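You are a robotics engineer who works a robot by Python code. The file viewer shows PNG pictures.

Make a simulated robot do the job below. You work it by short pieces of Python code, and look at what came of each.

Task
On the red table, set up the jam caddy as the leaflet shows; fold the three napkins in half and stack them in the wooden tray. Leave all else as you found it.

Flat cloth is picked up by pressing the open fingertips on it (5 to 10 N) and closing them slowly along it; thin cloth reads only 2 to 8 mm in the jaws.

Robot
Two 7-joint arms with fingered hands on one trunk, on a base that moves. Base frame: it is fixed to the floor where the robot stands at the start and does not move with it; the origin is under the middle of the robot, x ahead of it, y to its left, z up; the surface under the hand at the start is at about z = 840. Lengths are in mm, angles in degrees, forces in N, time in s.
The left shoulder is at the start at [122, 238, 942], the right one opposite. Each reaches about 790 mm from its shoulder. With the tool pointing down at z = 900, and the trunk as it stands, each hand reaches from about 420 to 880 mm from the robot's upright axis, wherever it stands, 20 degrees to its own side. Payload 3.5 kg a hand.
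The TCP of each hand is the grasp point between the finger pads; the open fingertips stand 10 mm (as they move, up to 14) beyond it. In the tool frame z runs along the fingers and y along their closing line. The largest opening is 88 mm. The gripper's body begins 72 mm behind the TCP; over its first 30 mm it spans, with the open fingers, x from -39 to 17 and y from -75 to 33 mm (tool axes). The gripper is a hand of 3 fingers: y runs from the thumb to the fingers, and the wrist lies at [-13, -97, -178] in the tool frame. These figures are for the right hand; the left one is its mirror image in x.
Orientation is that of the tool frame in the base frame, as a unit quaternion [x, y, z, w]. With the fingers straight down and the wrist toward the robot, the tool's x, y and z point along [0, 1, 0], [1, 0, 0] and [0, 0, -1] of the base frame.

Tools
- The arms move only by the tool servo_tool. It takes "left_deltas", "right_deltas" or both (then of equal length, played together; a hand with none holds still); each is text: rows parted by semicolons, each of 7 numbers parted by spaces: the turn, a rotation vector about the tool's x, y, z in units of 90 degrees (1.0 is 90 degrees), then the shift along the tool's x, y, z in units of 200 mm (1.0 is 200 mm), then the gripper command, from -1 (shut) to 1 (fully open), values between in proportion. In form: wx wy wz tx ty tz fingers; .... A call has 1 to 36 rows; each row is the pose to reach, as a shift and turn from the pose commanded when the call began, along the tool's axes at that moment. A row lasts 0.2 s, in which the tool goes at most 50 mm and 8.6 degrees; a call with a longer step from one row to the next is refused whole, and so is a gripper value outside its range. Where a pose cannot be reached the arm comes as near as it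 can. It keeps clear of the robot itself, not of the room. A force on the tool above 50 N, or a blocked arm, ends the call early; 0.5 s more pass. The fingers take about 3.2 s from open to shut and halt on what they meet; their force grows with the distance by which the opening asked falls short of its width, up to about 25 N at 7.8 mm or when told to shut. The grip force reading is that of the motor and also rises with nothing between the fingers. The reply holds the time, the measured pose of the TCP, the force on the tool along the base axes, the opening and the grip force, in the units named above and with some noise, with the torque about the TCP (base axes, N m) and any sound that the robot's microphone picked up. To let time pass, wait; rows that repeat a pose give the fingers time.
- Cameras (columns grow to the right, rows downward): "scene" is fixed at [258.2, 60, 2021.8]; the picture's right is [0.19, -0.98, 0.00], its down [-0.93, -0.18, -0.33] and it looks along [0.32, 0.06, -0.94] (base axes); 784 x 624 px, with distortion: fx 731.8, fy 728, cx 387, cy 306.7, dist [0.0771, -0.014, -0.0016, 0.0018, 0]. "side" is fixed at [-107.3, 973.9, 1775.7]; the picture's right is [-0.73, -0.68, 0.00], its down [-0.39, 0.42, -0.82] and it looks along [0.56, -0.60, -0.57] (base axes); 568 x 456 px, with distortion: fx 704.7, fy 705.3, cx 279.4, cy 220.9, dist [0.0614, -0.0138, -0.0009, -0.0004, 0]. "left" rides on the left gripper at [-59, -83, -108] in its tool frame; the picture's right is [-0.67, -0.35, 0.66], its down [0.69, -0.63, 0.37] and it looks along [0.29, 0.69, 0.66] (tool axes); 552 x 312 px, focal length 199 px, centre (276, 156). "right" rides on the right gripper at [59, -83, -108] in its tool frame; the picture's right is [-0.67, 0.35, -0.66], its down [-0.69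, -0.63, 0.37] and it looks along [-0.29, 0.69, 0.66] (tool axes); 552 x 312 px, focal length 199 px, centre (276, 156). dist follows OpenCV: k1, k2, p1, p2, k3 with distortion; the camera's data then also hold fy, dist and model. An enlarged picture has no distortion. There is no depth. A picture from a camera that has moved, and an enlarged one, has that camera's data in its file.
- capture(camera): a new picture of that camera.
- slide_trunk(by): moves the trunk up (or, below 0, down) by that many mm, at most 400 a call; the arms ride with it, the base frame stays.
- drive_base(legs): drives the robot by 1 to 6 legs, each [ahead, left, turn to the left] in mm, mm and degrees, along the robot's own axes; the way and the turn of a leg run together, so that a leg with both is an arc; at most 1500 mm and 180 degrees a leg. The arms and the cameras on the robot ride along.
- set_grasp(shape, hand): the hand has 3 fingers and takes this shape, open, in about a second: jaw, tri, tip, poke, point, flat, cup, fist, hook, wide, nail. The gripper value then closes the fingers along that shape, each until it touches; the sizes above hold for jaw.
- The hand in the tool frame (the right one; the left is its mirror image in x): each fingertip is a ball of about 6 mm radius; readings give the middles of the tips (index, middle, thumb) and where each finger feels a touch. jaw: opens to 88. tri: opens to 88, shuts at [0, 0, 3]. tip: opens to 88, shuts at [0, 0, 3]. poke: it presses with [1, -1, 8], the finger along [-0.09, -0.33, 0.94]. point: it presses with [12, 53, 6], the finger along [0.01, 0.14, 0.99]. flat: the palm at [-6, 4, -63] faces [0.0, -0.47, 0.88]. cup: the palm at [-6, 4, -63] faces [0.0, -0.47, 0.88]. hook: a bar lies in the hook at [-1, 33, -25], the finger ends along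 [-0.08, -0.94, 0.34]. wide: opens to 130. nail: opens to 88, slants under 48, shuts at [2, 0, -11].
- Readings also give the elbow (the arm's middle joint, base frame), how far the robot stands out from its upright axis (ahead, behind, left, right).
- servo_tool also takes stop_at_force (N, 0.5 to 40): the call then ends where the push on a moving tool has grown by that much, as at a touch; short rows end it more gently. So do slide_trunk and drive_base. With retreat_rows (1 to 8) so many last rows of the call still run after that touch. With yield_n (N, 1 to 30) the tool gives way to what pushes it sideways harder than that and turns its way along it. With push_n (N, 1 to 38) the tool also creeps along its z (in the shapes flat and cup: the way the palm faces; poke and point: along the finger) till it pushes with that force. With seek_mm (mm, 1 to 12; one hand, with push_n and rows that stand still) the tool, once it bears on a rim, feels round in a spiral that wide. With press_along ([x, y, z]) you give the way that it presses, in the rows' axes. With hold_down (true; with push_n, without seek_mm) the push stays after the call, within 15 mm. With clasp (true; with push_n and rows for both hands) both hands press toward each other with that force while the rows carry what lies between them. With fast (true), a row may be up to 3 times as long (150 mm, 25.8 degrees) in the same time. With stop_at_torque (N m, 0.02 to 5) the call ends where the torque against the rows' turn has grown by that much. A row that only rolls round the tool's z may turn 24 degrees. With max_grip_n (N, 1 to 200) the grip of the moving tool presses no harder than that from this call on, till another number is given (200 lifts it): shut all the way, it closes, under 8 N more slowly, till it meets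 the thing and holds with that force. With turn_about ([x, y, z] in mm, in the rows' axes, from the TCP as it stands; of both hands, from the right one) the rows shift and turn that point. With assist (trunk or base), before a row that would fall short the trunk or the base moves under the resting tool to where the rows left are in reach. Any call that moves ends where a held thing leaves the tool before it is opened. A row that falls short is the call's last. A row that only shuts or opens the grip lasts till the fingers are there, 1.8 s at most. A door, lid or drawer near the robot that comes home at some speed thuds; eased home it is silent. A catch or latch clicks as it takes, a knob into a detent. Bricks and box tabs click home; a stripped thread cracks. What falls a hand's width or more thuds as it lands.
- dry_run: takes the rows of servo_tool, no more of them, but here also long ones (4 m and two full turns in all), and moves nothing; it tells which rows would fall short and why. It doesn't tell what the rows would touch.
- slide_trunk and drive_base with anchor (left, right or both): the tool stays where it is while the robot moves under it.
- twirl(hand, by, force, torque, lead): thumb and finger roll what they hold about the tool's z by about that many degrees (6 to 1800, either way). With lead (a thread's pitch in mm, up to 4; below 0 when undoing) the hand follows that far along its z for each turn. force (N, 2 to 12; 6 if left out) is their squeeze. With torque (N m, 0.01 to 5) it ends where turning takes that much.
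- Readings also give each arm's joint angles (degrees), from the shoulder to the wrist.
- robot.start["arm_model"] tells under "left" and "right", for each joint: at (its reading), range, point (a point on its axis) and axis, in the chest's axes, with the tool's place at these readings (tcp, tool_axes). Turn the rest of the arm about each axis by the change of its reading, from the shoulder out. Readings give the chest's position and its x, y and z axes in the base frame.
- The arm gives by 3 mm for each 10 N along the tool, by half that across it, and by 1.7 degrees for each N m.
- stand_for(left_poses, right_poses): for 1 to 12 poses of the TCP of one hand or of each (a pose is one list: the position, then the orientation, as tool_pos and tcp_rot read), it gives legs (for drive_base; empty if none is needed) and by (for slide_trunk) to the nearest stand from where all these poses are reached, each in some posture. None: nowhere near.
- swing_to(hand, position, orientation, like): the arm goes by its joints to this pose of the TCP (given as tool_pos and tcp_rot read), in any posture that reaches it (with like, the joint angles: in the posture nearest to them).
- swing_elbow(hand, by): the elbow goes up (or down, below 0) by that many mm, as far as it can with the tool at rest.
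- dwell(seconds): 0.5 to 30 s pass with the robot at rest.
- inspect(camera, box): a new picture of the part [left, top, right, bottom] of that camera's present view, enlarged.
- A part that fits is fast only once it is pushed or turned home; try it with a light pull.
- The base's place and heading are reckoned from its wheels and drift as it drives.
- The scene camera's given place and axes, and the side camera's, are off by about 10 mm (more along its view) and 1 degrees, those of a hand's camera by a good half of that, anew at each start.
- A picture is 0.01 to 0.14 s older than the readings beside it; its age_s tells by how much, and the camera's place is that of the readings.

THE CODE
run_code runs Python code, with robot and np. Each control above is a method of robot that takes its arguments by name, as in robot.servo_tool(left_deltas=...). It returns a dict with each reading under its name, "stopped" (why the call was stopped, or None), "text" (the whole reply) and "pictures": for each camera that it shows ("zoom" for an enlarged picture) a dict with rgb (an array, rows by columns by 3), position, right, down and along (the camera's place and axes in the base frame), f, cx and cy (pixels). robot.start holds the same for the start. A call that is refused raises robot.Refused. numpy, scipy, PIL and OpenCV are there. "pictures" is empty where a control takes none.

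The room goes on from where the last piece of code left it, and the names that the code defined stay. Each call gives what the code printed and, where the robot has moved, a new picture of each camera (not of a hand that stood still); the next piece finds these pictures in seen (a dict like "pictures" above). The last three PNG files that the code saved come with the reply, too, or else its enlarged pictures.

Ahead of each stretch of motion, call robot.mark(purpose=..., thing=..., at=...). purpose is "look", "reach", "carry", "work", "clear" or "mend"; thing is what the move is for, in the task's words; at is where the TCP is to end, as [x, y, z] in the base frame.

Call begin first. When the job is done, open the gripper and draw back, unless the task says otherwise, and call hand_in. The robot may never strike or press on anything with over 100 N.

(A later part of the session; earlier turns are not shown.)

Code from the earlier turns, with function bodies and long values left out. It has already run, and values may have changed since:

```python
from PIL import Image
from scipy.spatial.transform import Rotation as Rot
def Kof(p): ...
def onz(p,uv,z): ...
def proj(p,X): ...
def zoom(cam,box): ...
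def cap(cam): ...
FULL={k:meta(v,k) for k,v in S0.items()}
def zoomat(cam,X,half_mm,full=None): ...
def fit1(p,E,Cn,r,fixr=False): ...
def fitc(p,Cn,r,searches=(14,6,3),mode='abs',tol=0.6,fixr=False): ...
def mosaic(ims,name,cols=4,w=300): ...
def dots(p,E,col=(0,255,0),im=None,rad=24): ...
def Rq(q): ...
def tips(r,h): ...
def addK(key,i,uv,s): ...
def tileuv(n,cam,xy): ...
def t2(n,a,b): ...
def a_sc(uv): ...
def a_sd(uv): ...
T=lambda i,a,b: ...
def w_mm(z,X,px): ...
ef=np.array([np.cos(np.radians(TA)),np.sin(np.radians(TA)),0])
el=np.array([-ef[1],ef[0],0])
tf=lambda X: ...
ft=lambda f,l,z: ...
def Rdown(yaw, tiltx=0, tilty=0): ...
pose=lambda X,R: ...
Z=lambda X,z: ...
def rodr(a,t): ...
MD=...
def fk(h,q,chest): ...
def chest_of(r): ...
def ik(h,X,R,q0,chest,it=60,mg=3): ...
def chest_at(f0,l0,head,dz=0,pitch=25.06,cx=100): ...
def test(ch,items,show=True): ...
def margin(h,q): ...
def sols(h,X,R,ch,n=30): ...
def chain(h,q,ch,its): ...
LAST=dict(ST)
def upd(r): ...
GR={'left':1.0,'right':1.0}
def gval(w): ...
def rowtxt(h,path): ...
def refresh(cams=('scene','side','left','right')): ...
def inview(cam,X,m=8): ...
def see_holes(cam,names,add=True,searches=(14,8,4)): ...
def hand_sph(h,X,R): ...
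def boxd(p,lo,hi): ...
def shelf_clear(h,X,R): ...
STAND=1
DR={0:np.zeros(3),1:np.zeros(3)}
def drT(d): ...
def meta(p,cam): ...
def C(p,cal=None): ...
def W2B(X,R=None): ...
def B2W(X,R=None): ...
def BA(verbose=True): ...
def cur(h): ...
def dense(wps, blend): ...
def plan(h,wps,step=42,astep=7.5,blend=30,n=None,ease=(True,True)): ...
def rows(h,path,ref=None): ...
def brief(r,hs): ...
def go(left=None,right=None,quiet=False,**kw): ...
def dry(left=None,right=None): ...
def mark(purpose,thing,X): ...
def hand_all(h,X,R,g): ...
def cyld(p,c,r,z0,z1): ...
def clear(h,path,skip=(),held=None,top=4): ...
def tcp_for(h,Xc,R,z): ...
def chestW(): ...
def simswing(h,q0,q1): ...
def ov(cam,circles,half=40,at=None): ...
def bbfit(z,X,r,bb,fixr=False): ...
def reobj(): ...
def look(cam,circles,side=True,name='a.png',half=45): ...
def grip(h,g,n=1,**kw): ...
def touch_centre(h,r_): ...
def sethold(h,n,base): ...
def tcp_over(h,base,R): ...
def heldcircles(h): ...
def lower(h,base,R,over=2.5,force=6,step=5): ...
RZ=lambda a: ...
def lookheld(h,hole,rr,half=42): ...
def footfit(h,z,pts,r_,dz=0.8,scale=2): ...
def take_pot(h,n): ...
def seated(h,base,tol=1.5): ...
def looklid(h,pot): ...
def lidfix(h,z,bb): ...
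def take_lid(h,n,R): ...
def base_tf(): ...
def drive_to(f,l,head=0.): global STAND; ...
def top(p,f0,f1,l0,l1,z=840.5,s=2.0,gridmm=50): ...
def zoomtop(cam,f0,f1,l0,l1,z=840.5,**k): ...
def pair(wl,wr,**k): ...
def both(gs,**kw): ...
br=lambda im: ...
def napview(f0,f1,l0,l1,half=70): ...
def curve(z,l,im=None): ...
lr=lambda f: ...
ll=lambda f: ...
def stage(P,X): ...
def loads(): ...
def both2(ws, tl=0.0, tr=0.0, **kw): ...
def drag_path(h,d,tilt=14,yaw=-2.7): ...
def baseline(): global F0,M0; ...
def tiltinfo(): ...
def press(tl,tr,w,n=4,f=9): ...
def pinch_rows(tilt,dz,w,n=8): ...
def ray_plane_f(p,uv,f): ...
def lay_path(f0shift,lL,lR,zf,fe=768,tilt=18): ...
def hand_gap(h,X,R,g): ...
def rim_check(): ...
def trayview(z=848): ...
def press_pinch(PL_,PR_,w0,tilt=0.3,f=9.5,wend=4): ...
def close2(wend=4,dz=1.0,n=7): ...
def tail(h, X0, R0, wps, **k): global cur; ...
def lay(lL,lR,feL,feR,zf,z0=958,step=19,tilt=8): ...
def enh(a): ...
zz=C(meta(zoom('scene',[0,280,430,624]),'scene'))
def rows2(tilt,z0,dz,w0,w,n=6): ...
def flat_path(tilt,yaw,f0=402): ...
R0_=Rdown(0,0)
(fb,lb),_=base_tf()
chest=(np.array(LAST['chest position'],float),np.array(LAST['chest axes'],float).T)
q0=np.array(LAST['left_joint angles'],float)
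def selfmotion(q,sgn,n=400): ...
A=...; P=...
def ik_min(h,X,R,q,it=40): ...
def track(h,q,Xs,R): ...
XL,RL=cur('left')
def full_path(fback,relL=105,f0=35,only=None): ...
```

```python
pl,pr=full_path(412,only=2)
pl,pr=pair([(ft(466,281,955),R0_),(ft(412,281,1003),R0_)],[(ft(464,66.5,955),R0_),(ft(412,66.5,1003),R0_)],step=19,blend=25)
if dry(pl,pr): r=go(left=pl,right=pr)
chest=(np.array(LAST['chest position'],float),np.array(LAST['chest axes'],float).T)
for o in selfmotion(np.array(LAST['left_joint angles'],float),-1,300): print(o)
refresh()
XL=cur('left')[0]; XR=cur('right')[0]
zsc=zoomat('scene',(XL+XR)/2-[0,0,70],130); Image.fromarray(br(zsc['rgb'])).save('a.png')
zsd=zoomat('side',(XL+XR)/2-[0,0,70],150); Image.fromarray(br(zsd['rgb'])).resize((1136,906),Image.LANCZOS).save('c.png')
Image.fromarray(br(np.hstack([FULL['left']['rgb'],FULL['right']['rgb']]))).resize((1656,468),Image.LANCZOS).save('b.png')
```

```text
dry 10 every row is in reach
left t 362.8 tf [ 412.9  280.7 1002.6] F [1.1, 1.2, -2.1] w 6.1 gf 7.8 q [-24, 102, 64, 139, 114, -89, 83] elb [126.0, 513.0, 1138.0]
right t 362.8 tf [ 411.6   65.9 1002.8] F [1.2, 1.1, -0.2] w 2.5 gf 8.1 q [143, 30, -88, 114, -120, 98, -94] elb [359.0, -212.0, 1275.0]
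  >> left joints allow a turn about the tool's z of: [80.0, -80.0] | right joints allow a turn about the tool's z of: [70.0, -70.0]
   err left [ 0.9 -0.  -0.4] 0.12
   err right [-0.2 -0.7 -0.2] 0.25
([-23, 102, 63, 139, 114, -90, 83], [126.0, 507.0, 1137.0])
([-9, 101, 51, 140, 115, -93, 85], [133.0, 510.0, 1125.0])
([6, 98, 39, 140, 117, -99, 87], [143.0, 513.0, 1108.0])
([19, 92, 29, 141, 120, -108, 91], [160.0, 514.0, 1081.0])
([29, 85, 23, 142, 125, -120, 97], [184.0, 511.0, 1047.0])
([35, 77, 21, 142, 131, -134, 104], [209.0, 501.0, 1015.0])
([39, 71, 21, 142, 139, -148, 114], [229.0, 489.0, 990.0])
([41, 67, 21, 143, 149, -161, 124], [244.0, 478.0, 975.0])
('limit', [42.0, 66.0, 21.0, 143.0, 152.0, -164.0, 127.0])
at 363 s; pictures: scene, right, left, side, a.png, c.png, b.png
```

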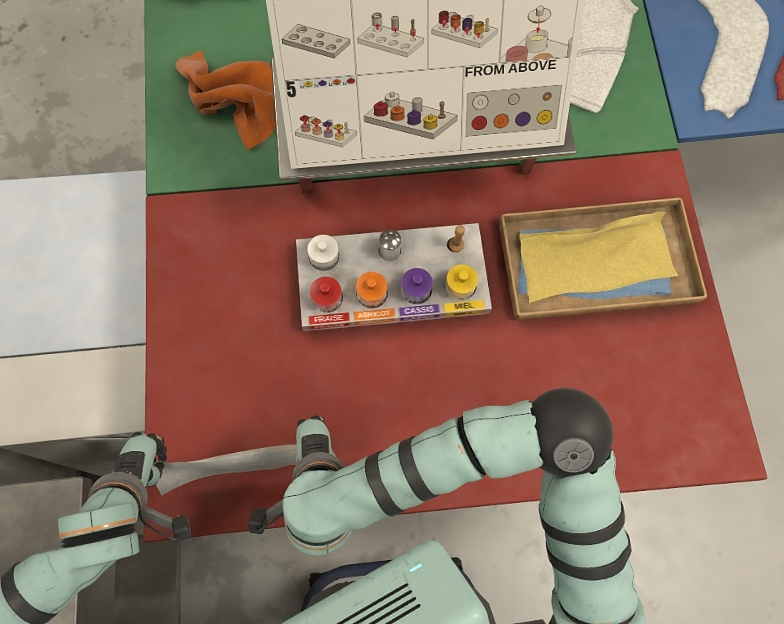

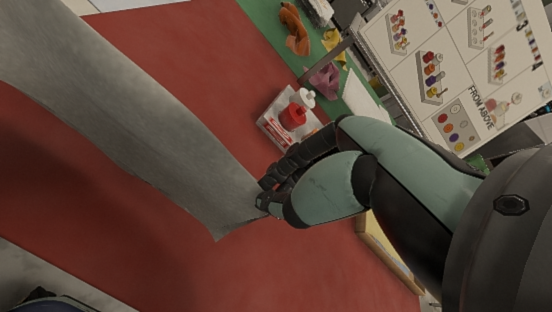

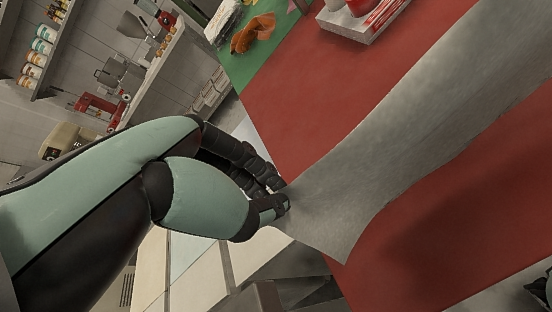

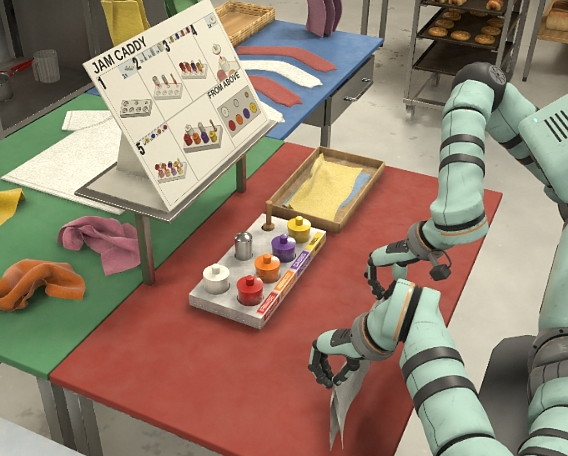

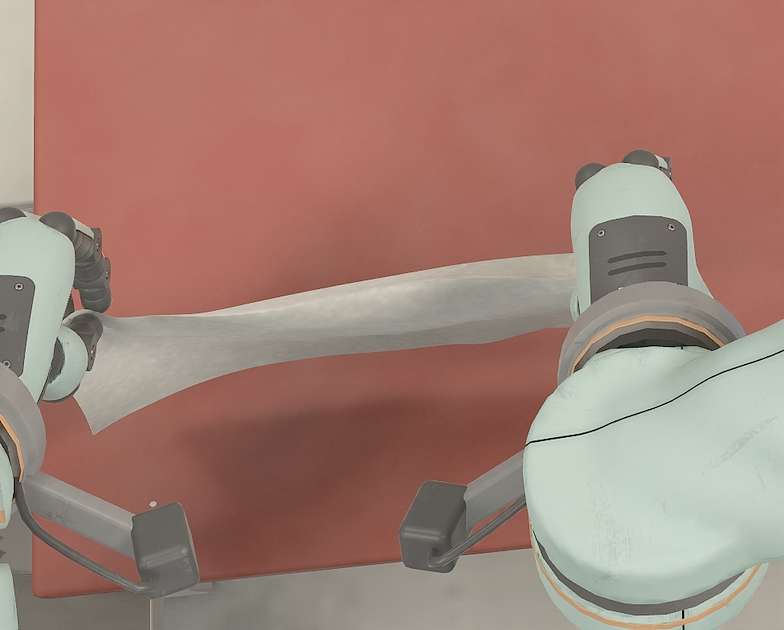

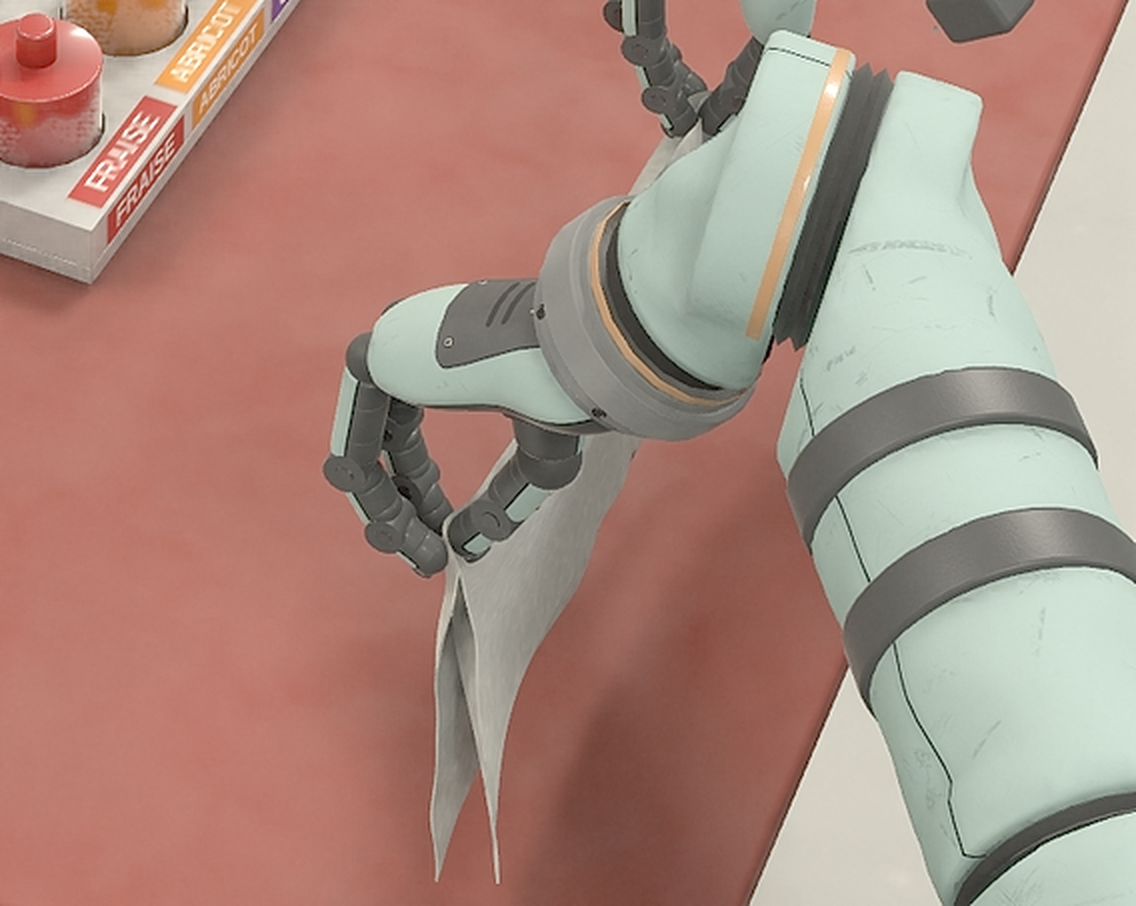

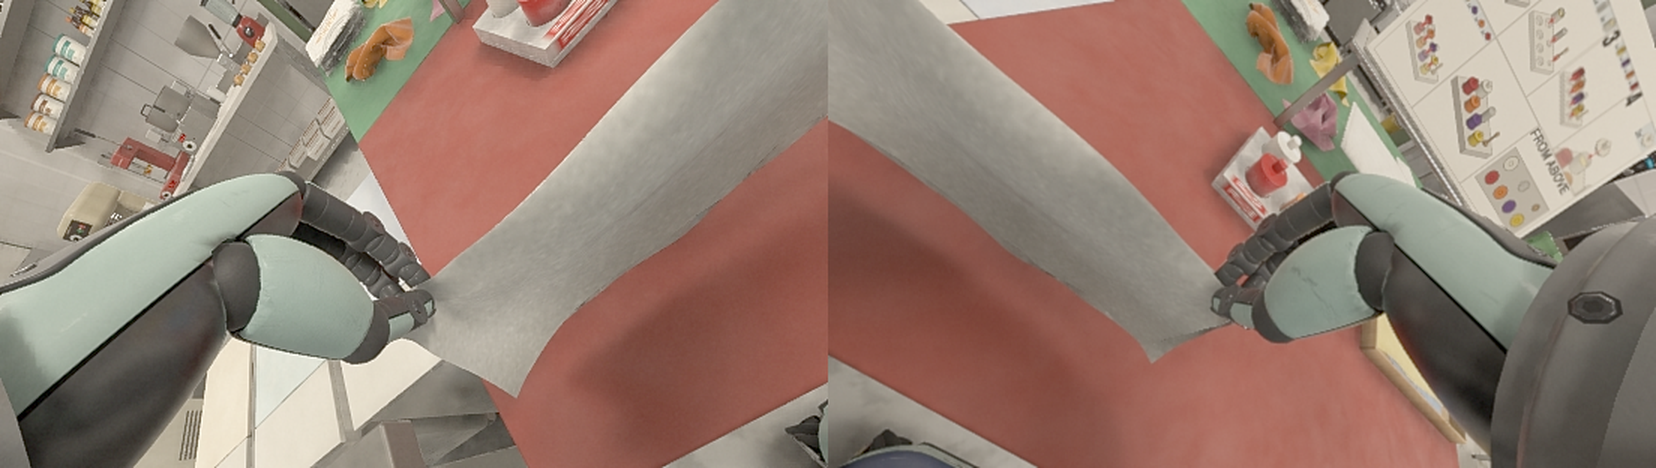

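```python
r=upd(robot.swing_elbow(hand='left',by=-65)); brief(r,['left','right'])
lL=lb+105; lR=lL-214.5; df=fb-35
pts=[(578,962,4),(640,946,7),(692,915,8),(731,887,8),(758,868,8)]
wl=[(ft(450,200,1003),R0_),(ft(490,lL,1003),R0_)]; wr=[(ft(450,-14.5,1003),R0_),(ft(490,lR,1003),R0_)]
ok=dry(*pair(wl+[(ft(f+df,lL,z),Rdown(0,t)) for f,z,t in pts],wr+[(ft(f+df,lR,z),Rdown(0,t)) for f,z,t in pts],step=28,blend=10))
if ok:
    pl,pr=pair(wl,wr,step=26); r=go(left=pl,right=pr)
```

```text
left t 364.7 tf [ 412.6  280.4 1002.8] F [1.2, 1.7, -1.6] w 6.1 gf 8.4 q [20, 92, 28, 141, 120, -108, 91] elb [163.0, 519.0, 1078.0]
right t 364.7 tf [ 411.4   65.9 1003.3] F [0.7, 1.0, -0.9] w 2.5 gf 7.7 q [142, 30, -88, 114, -121, 98, -95] elb [360.0, -212.0, 1273.0]
dry 21 every row is in reach
left t 368.4 tf [ 489.9   82.4 1002.9] F [-0.7, 2.7, 0.8] w 6.1 gf 8.0 q [98, 59, -52, 129, 116, -128, 131] elb [379.0, 378.0, 1114.0]
right t 368.4 tf [ 490.7 -132.9 1002.3] F [-1.0, 0.9, 1.4] w 2.5 gf 8.2 q [135, 69, -97, 131, -126, 87, -112] elb [323.0, -414.0, 1244.0]
  >> left joints allow a turn about the tool's z of: [120.0, -80.0] | right joints allow a turn about the tool's z of: [300.0, -50.0] | the left forearm leant on something, up to 13 N
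   err left [-0.  -0.2 -0.1] 0.17
   err right [ 0.9 -0.7 -0.7] 0.25
at 368 s; pictures: scene, right, left, side
```

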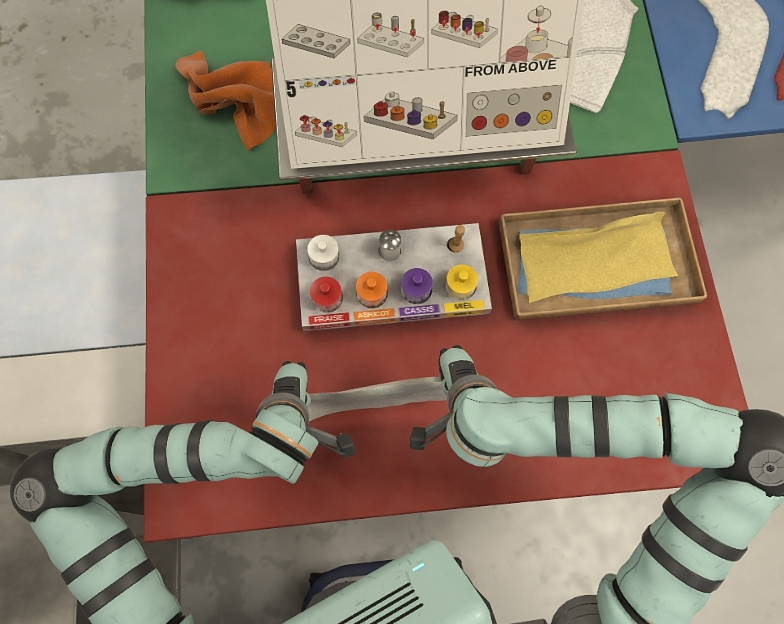

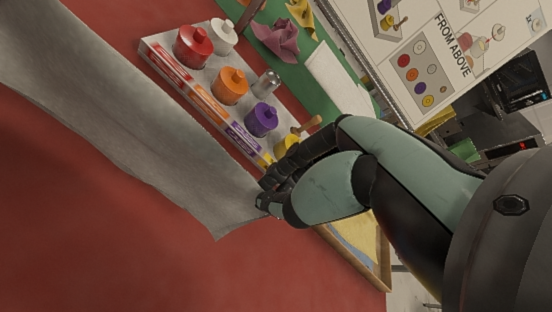

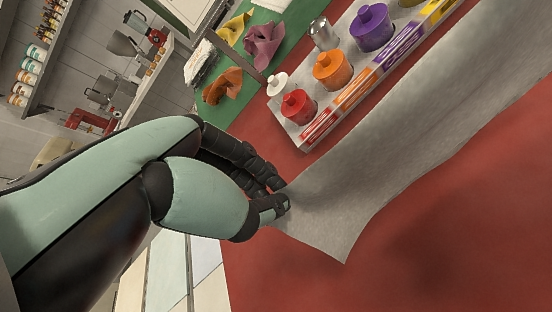

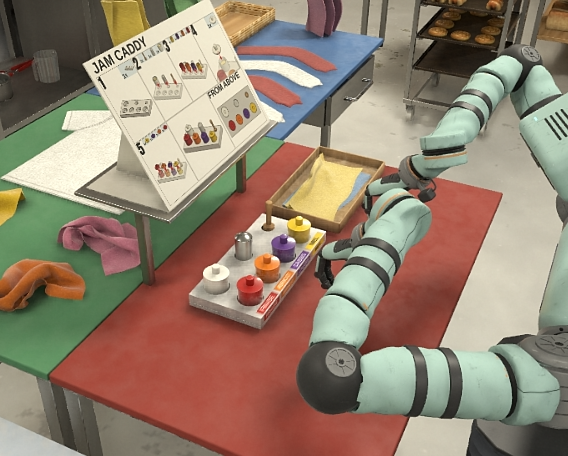

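```python
print(LAST['text'][-400:])
z2=zoom('scene',[0,280,430,624])
Image.fromarray(np.hstack([br(zz['rgb']),br(z2['rgb'])])).save('a.png')
s0=robot.start['pictures']['scene']['rgb']; refresh()
Image.fromarray(np.hstack([s0,FULL['scene']['rgb']])).save('b.png')
```

```text
bout the tool's z of: [120.0, -80.0]
right joints allow a turn about the tool's z of: [300.0, -50.0]
the left forearm leant on something, up to 13 N
trunk travel left (down, up): [-147.0, 307.0]
robot x, y, heading: [25.8, -9.6, 17.5]
stands out: [510.0, 260.0, 460.0, 470.0]
chest position: [71.6, 2.9, 1065.0]
chest axes: [[0.9248, 0.2883, -0.2483], [-0.2976, 0.9547, 0.0], [0.237, 0.0739, 0.9687]]
at 369 s; pictures: a.png, b.png
```

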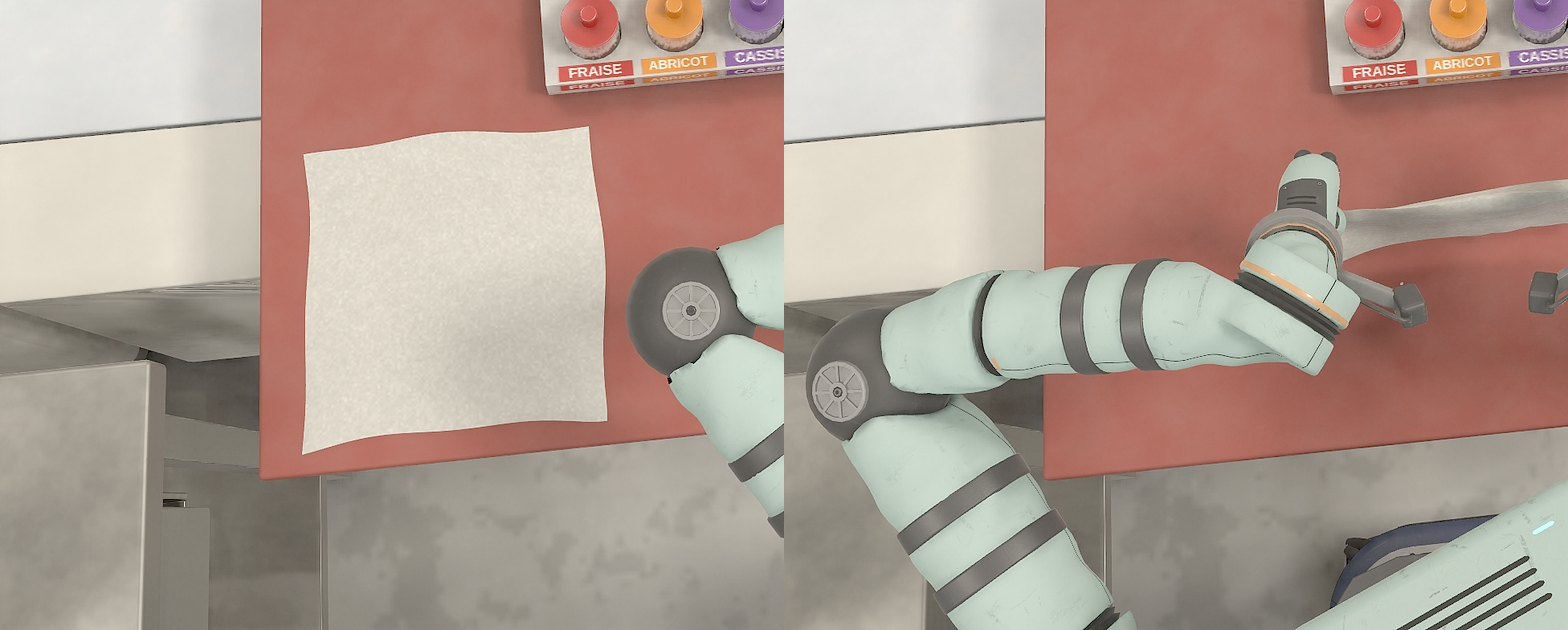

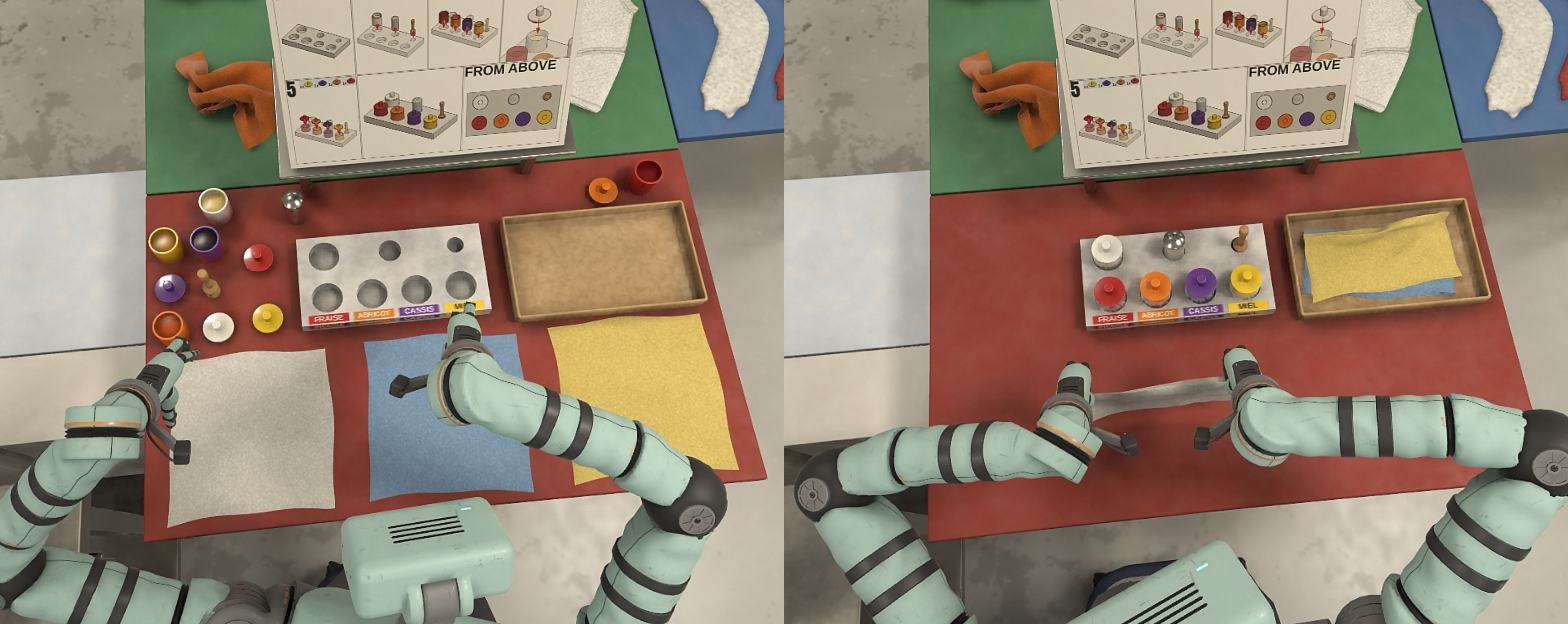

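```python
mark('carry','white napkin',ft(758,-326,868))
r=drive_to(37,-431)
refresh(); sc=C(FULL['scene'])
for h in ('left','right'):
    X,R=cur(h); print(h,[tf(onz(sc,proj(sc,X+R@np.array(t)),840.5)) for t in LAST[h+'_fingertips']])
Image.fromarray(zoomtop('scene',480,830,-660,-290,s=3)).save('b.png')
out=[br(top(C(FULL[c]),590,830,-620,-250,871,s=2)) for c in ('left','right')]
Image.fromarray(np.vstack(out)).save('a.png')
```

```text
leg [   9.2 -408.6    0. ] 0.0
left t 371.8 tf [ 503.8 -333.5 1003.1] F [0.3, 2.6, 0.2] w 6.1 gf 7.6 q [98, 59, -52, 129, 116, -128, 131] elb [390.0, -37.0, 1114.0]
right t 371.8 tf [ 505.5 -548.9 1002. ] F [0.7, -0.2, 0.7] w 2.5 gf 7.9 q [135, 69, -97, 131, -126, 87, -112] elb [339.0, -831.0, 1244.0]
(array([  35.5, -442.2]), np.float64(0.517293613837694))
left [array([ 552.5, -389.5,  840.5]), array([ 547.5, -372.6,  840.5]), array([ 539.6, -385.1,  840.5])]
right [array([ 548.9, -624.7,  840.5]), array([ 552. , -644.2,  840.5]), array([ 536.4, -631.7,  840.5])]
at 372 s; pictures: scene, right, left, side, b.png, a.png
```

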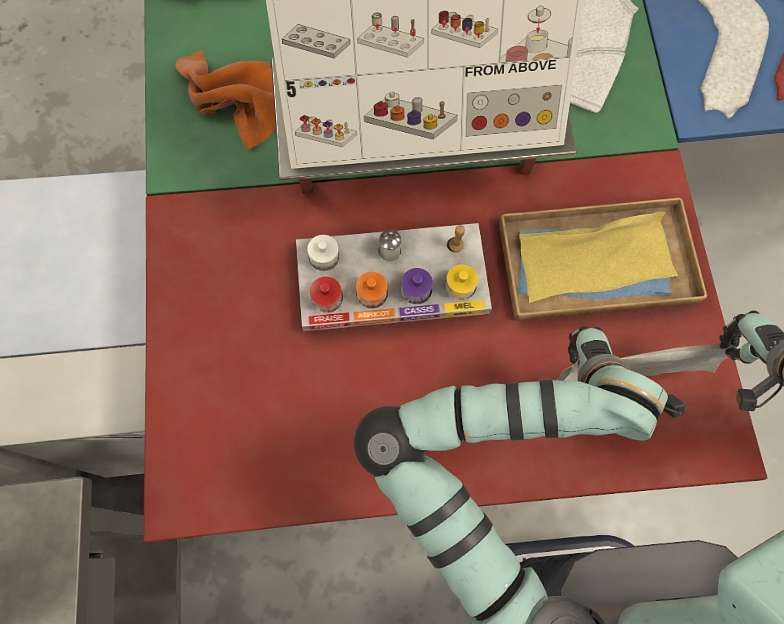

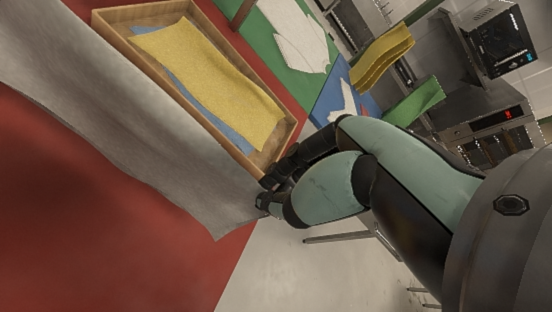

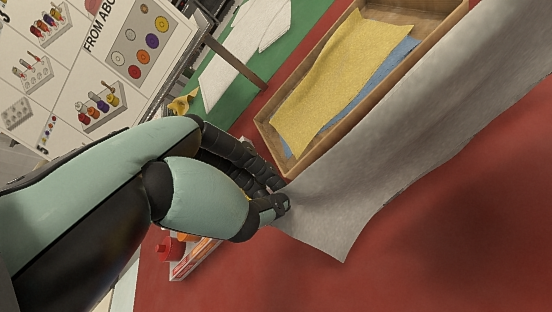

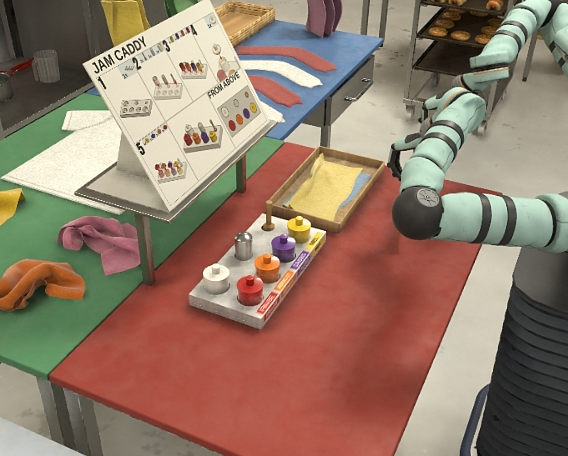

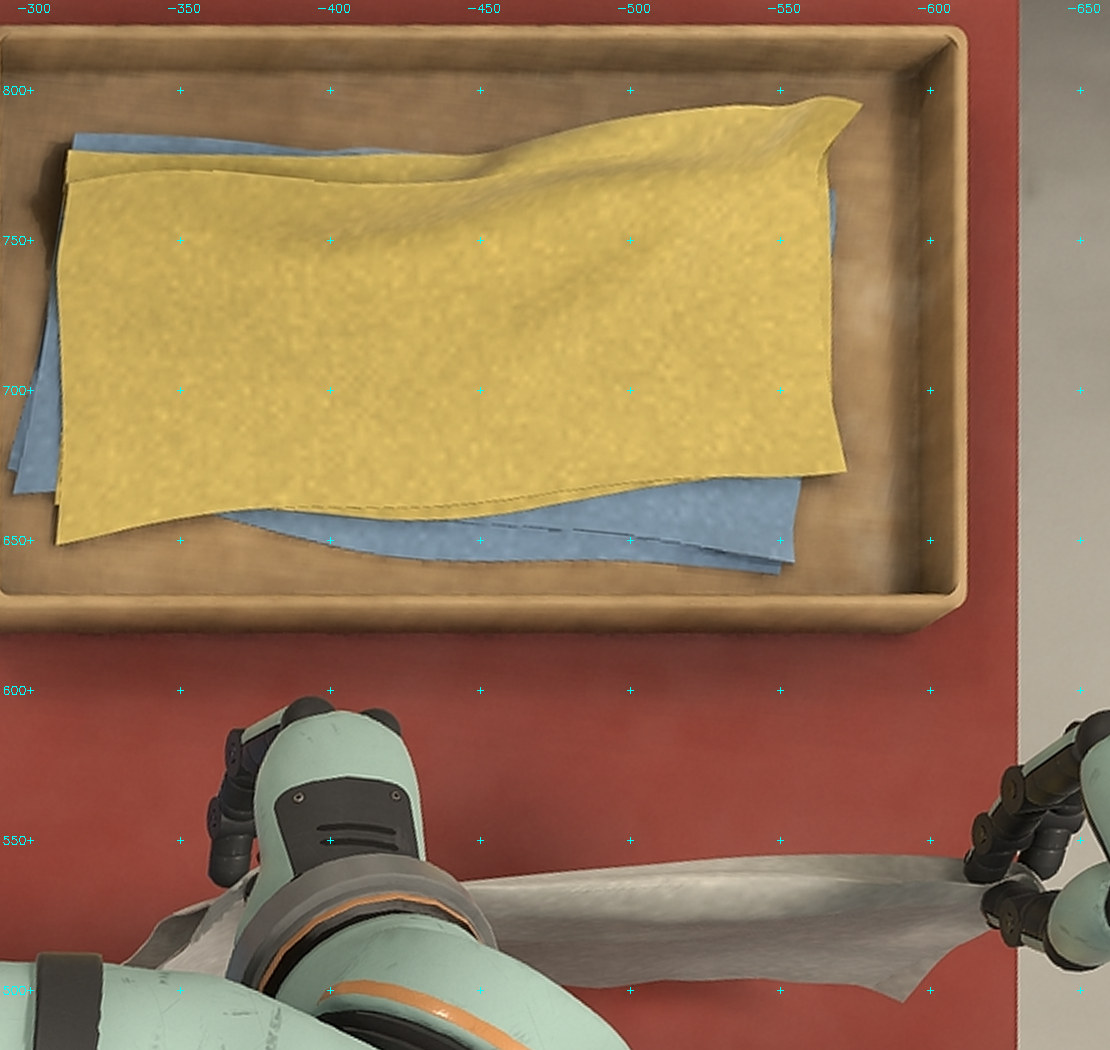

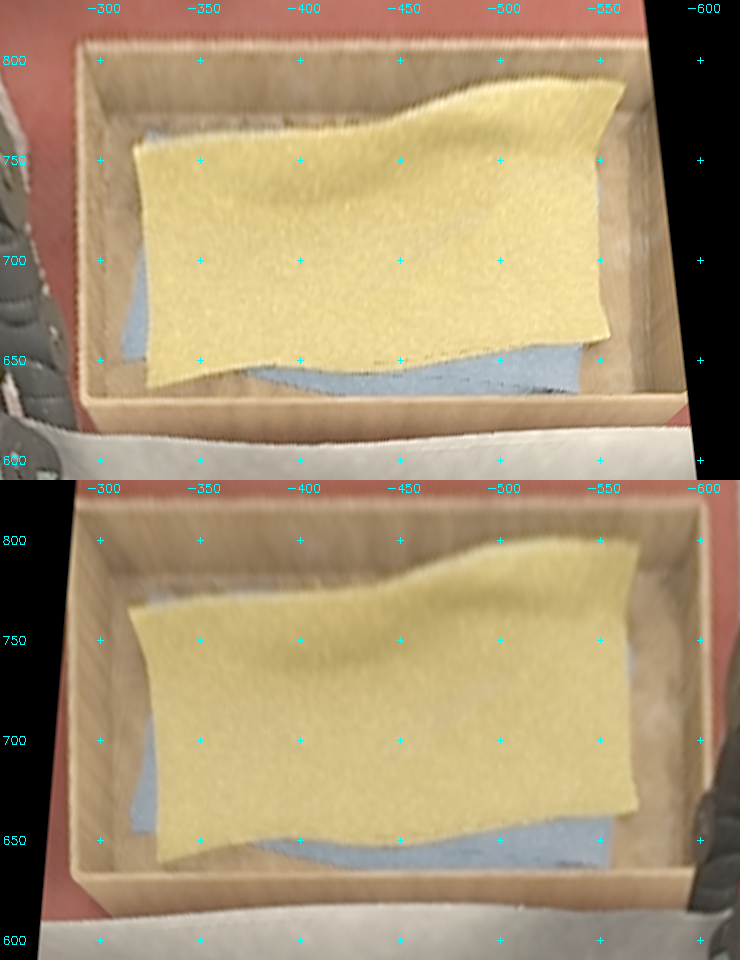

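```python
DR[STAND]=DR[STAND]+np.r_[(-ef*7.3+el*7.0)[:2],0]
print(tf(cur('left')[0]),tf(cur('right')[0]),base_tf())
pl,pr=lay(-325.5,-540.5,759,761,866.5)
if dry(pl,pr):
    r=go(left=pl,right=pr)
    trayview(852)
```

```text
[ 496.5 -326.5 1003.1] [ 498.2 -541.9 1002. ] (array([  28.2, -435.2]), np.float64(0.517293613837694))
dry 19 every row is in reach
left t 376.9 tf [ 759.8 -325.1  866. ] F [-0.1, 0.3, 1.1] w 6.1 gf 8.1 q [90, 26, -46, 48, 75, -90, 61] elb [437.0, -177.0, 1021.0]
right t 376.9 tf [ 761.4 -540.3  867.3] F [-0.5, 1.3, 0.7] w 2.5 gf 7.9 q [108, 34, -96, 50, -108, 66, -154] elb [443.0, -698.0, 1106.0]
  >> left joints allow a turn about the tool's z of: [40.0, -30.0] | right joints allow a turn about the tool's z of: [40.0, -10.0]
   err left [ 0.6  0.6 -0.5] 0.35
   err right [0.3 0.3 0.8] 0.21
at 377 s; pictures: scene, right, left, side, a.png, b.png, c.png
```

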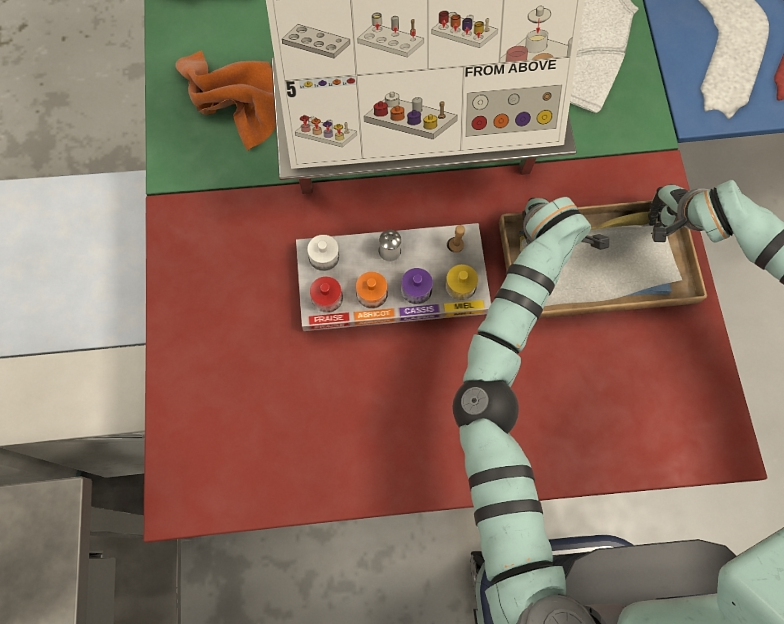

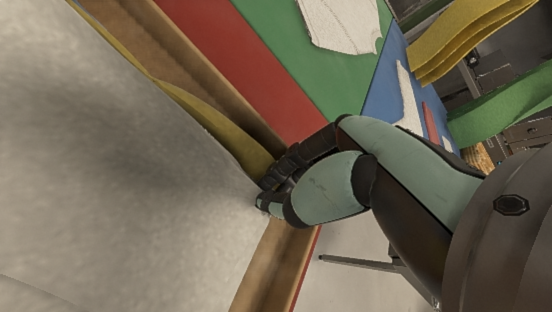

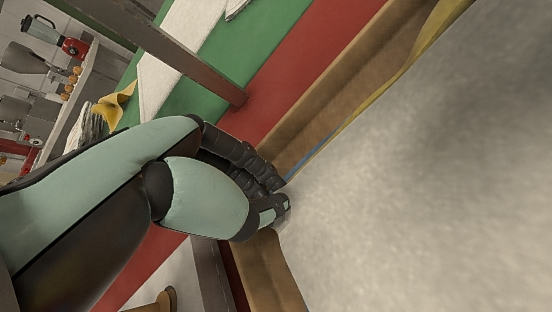

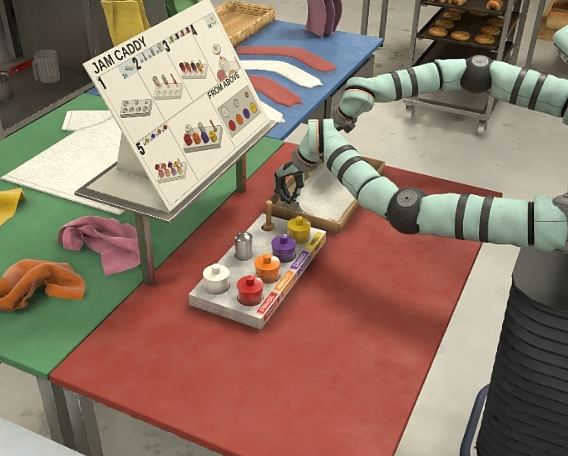

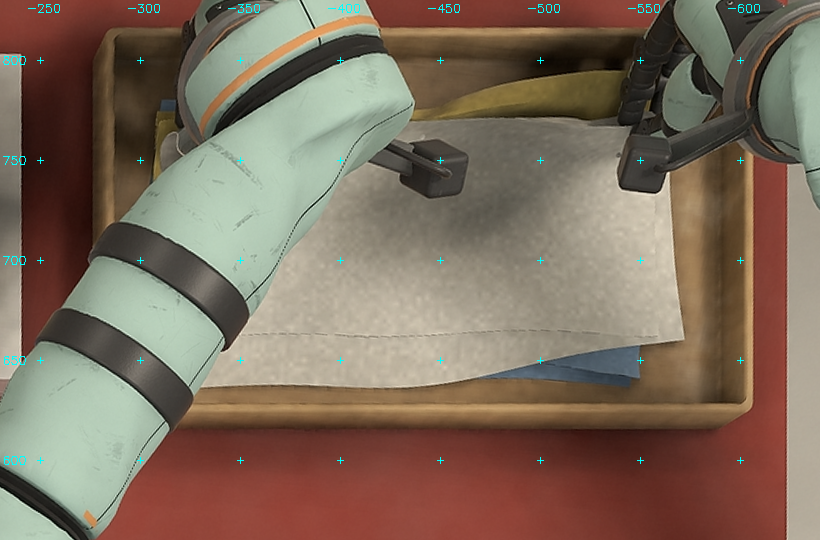

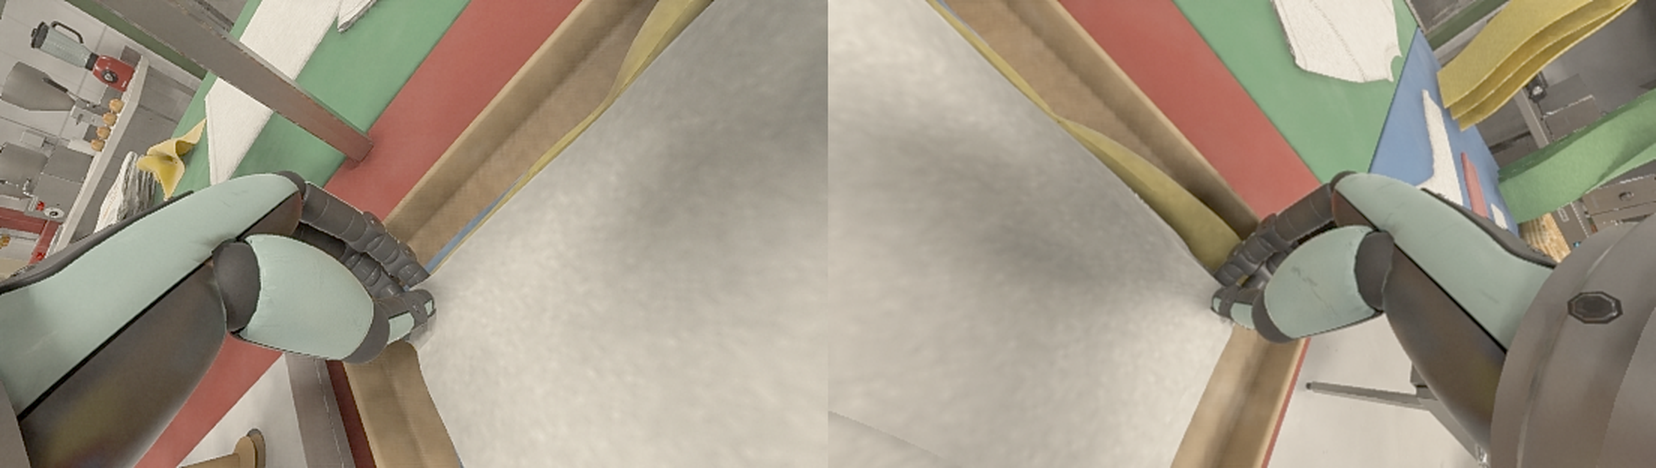

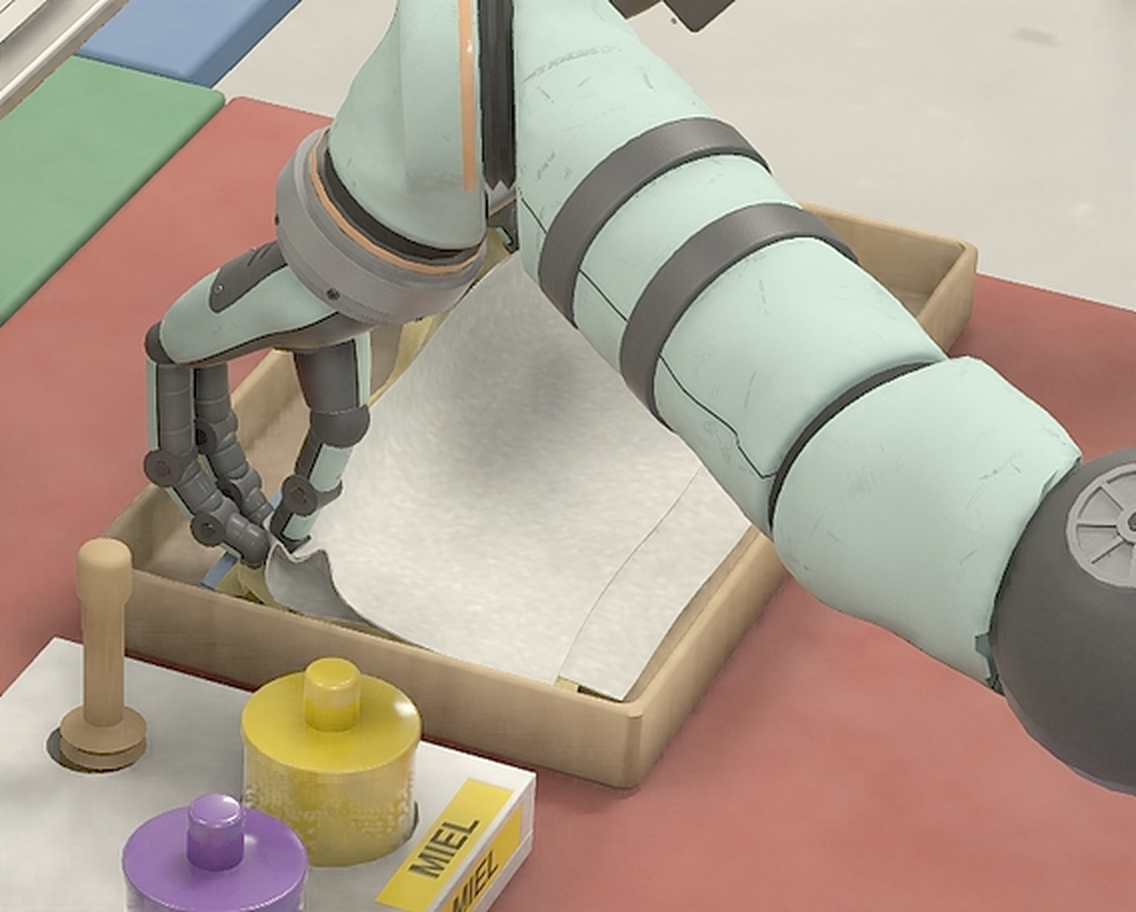

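```python
XL,RL=cur('left'); B=ft(732,-330,862.5); mark('work','white napkin',B)
r=go(left=[(XL+(B-XL)*a,Rdown(5*a,8+6*a),GR['left']) for a in (0.08,0.22,0.4,0.6,0.78,0.92,1.0)])
trayview(852)
```

```text
left t 379.2 tf [ 731.5 -330.6  863.5] F [1.9, 2.6, 0.3] w 6.1 gf 7.9 q [89, 26, -45, 51, 80, -102, 72] elb [437.0, -178.0, 1019.0]
  >> left joints allow a turn about the tool's z of: [50.0, -30.0]
   err left [-0.3 -0.7  1. ] 0.37
at 379 s; pictures: scene, left, side, a.png, b.png, c.png
```

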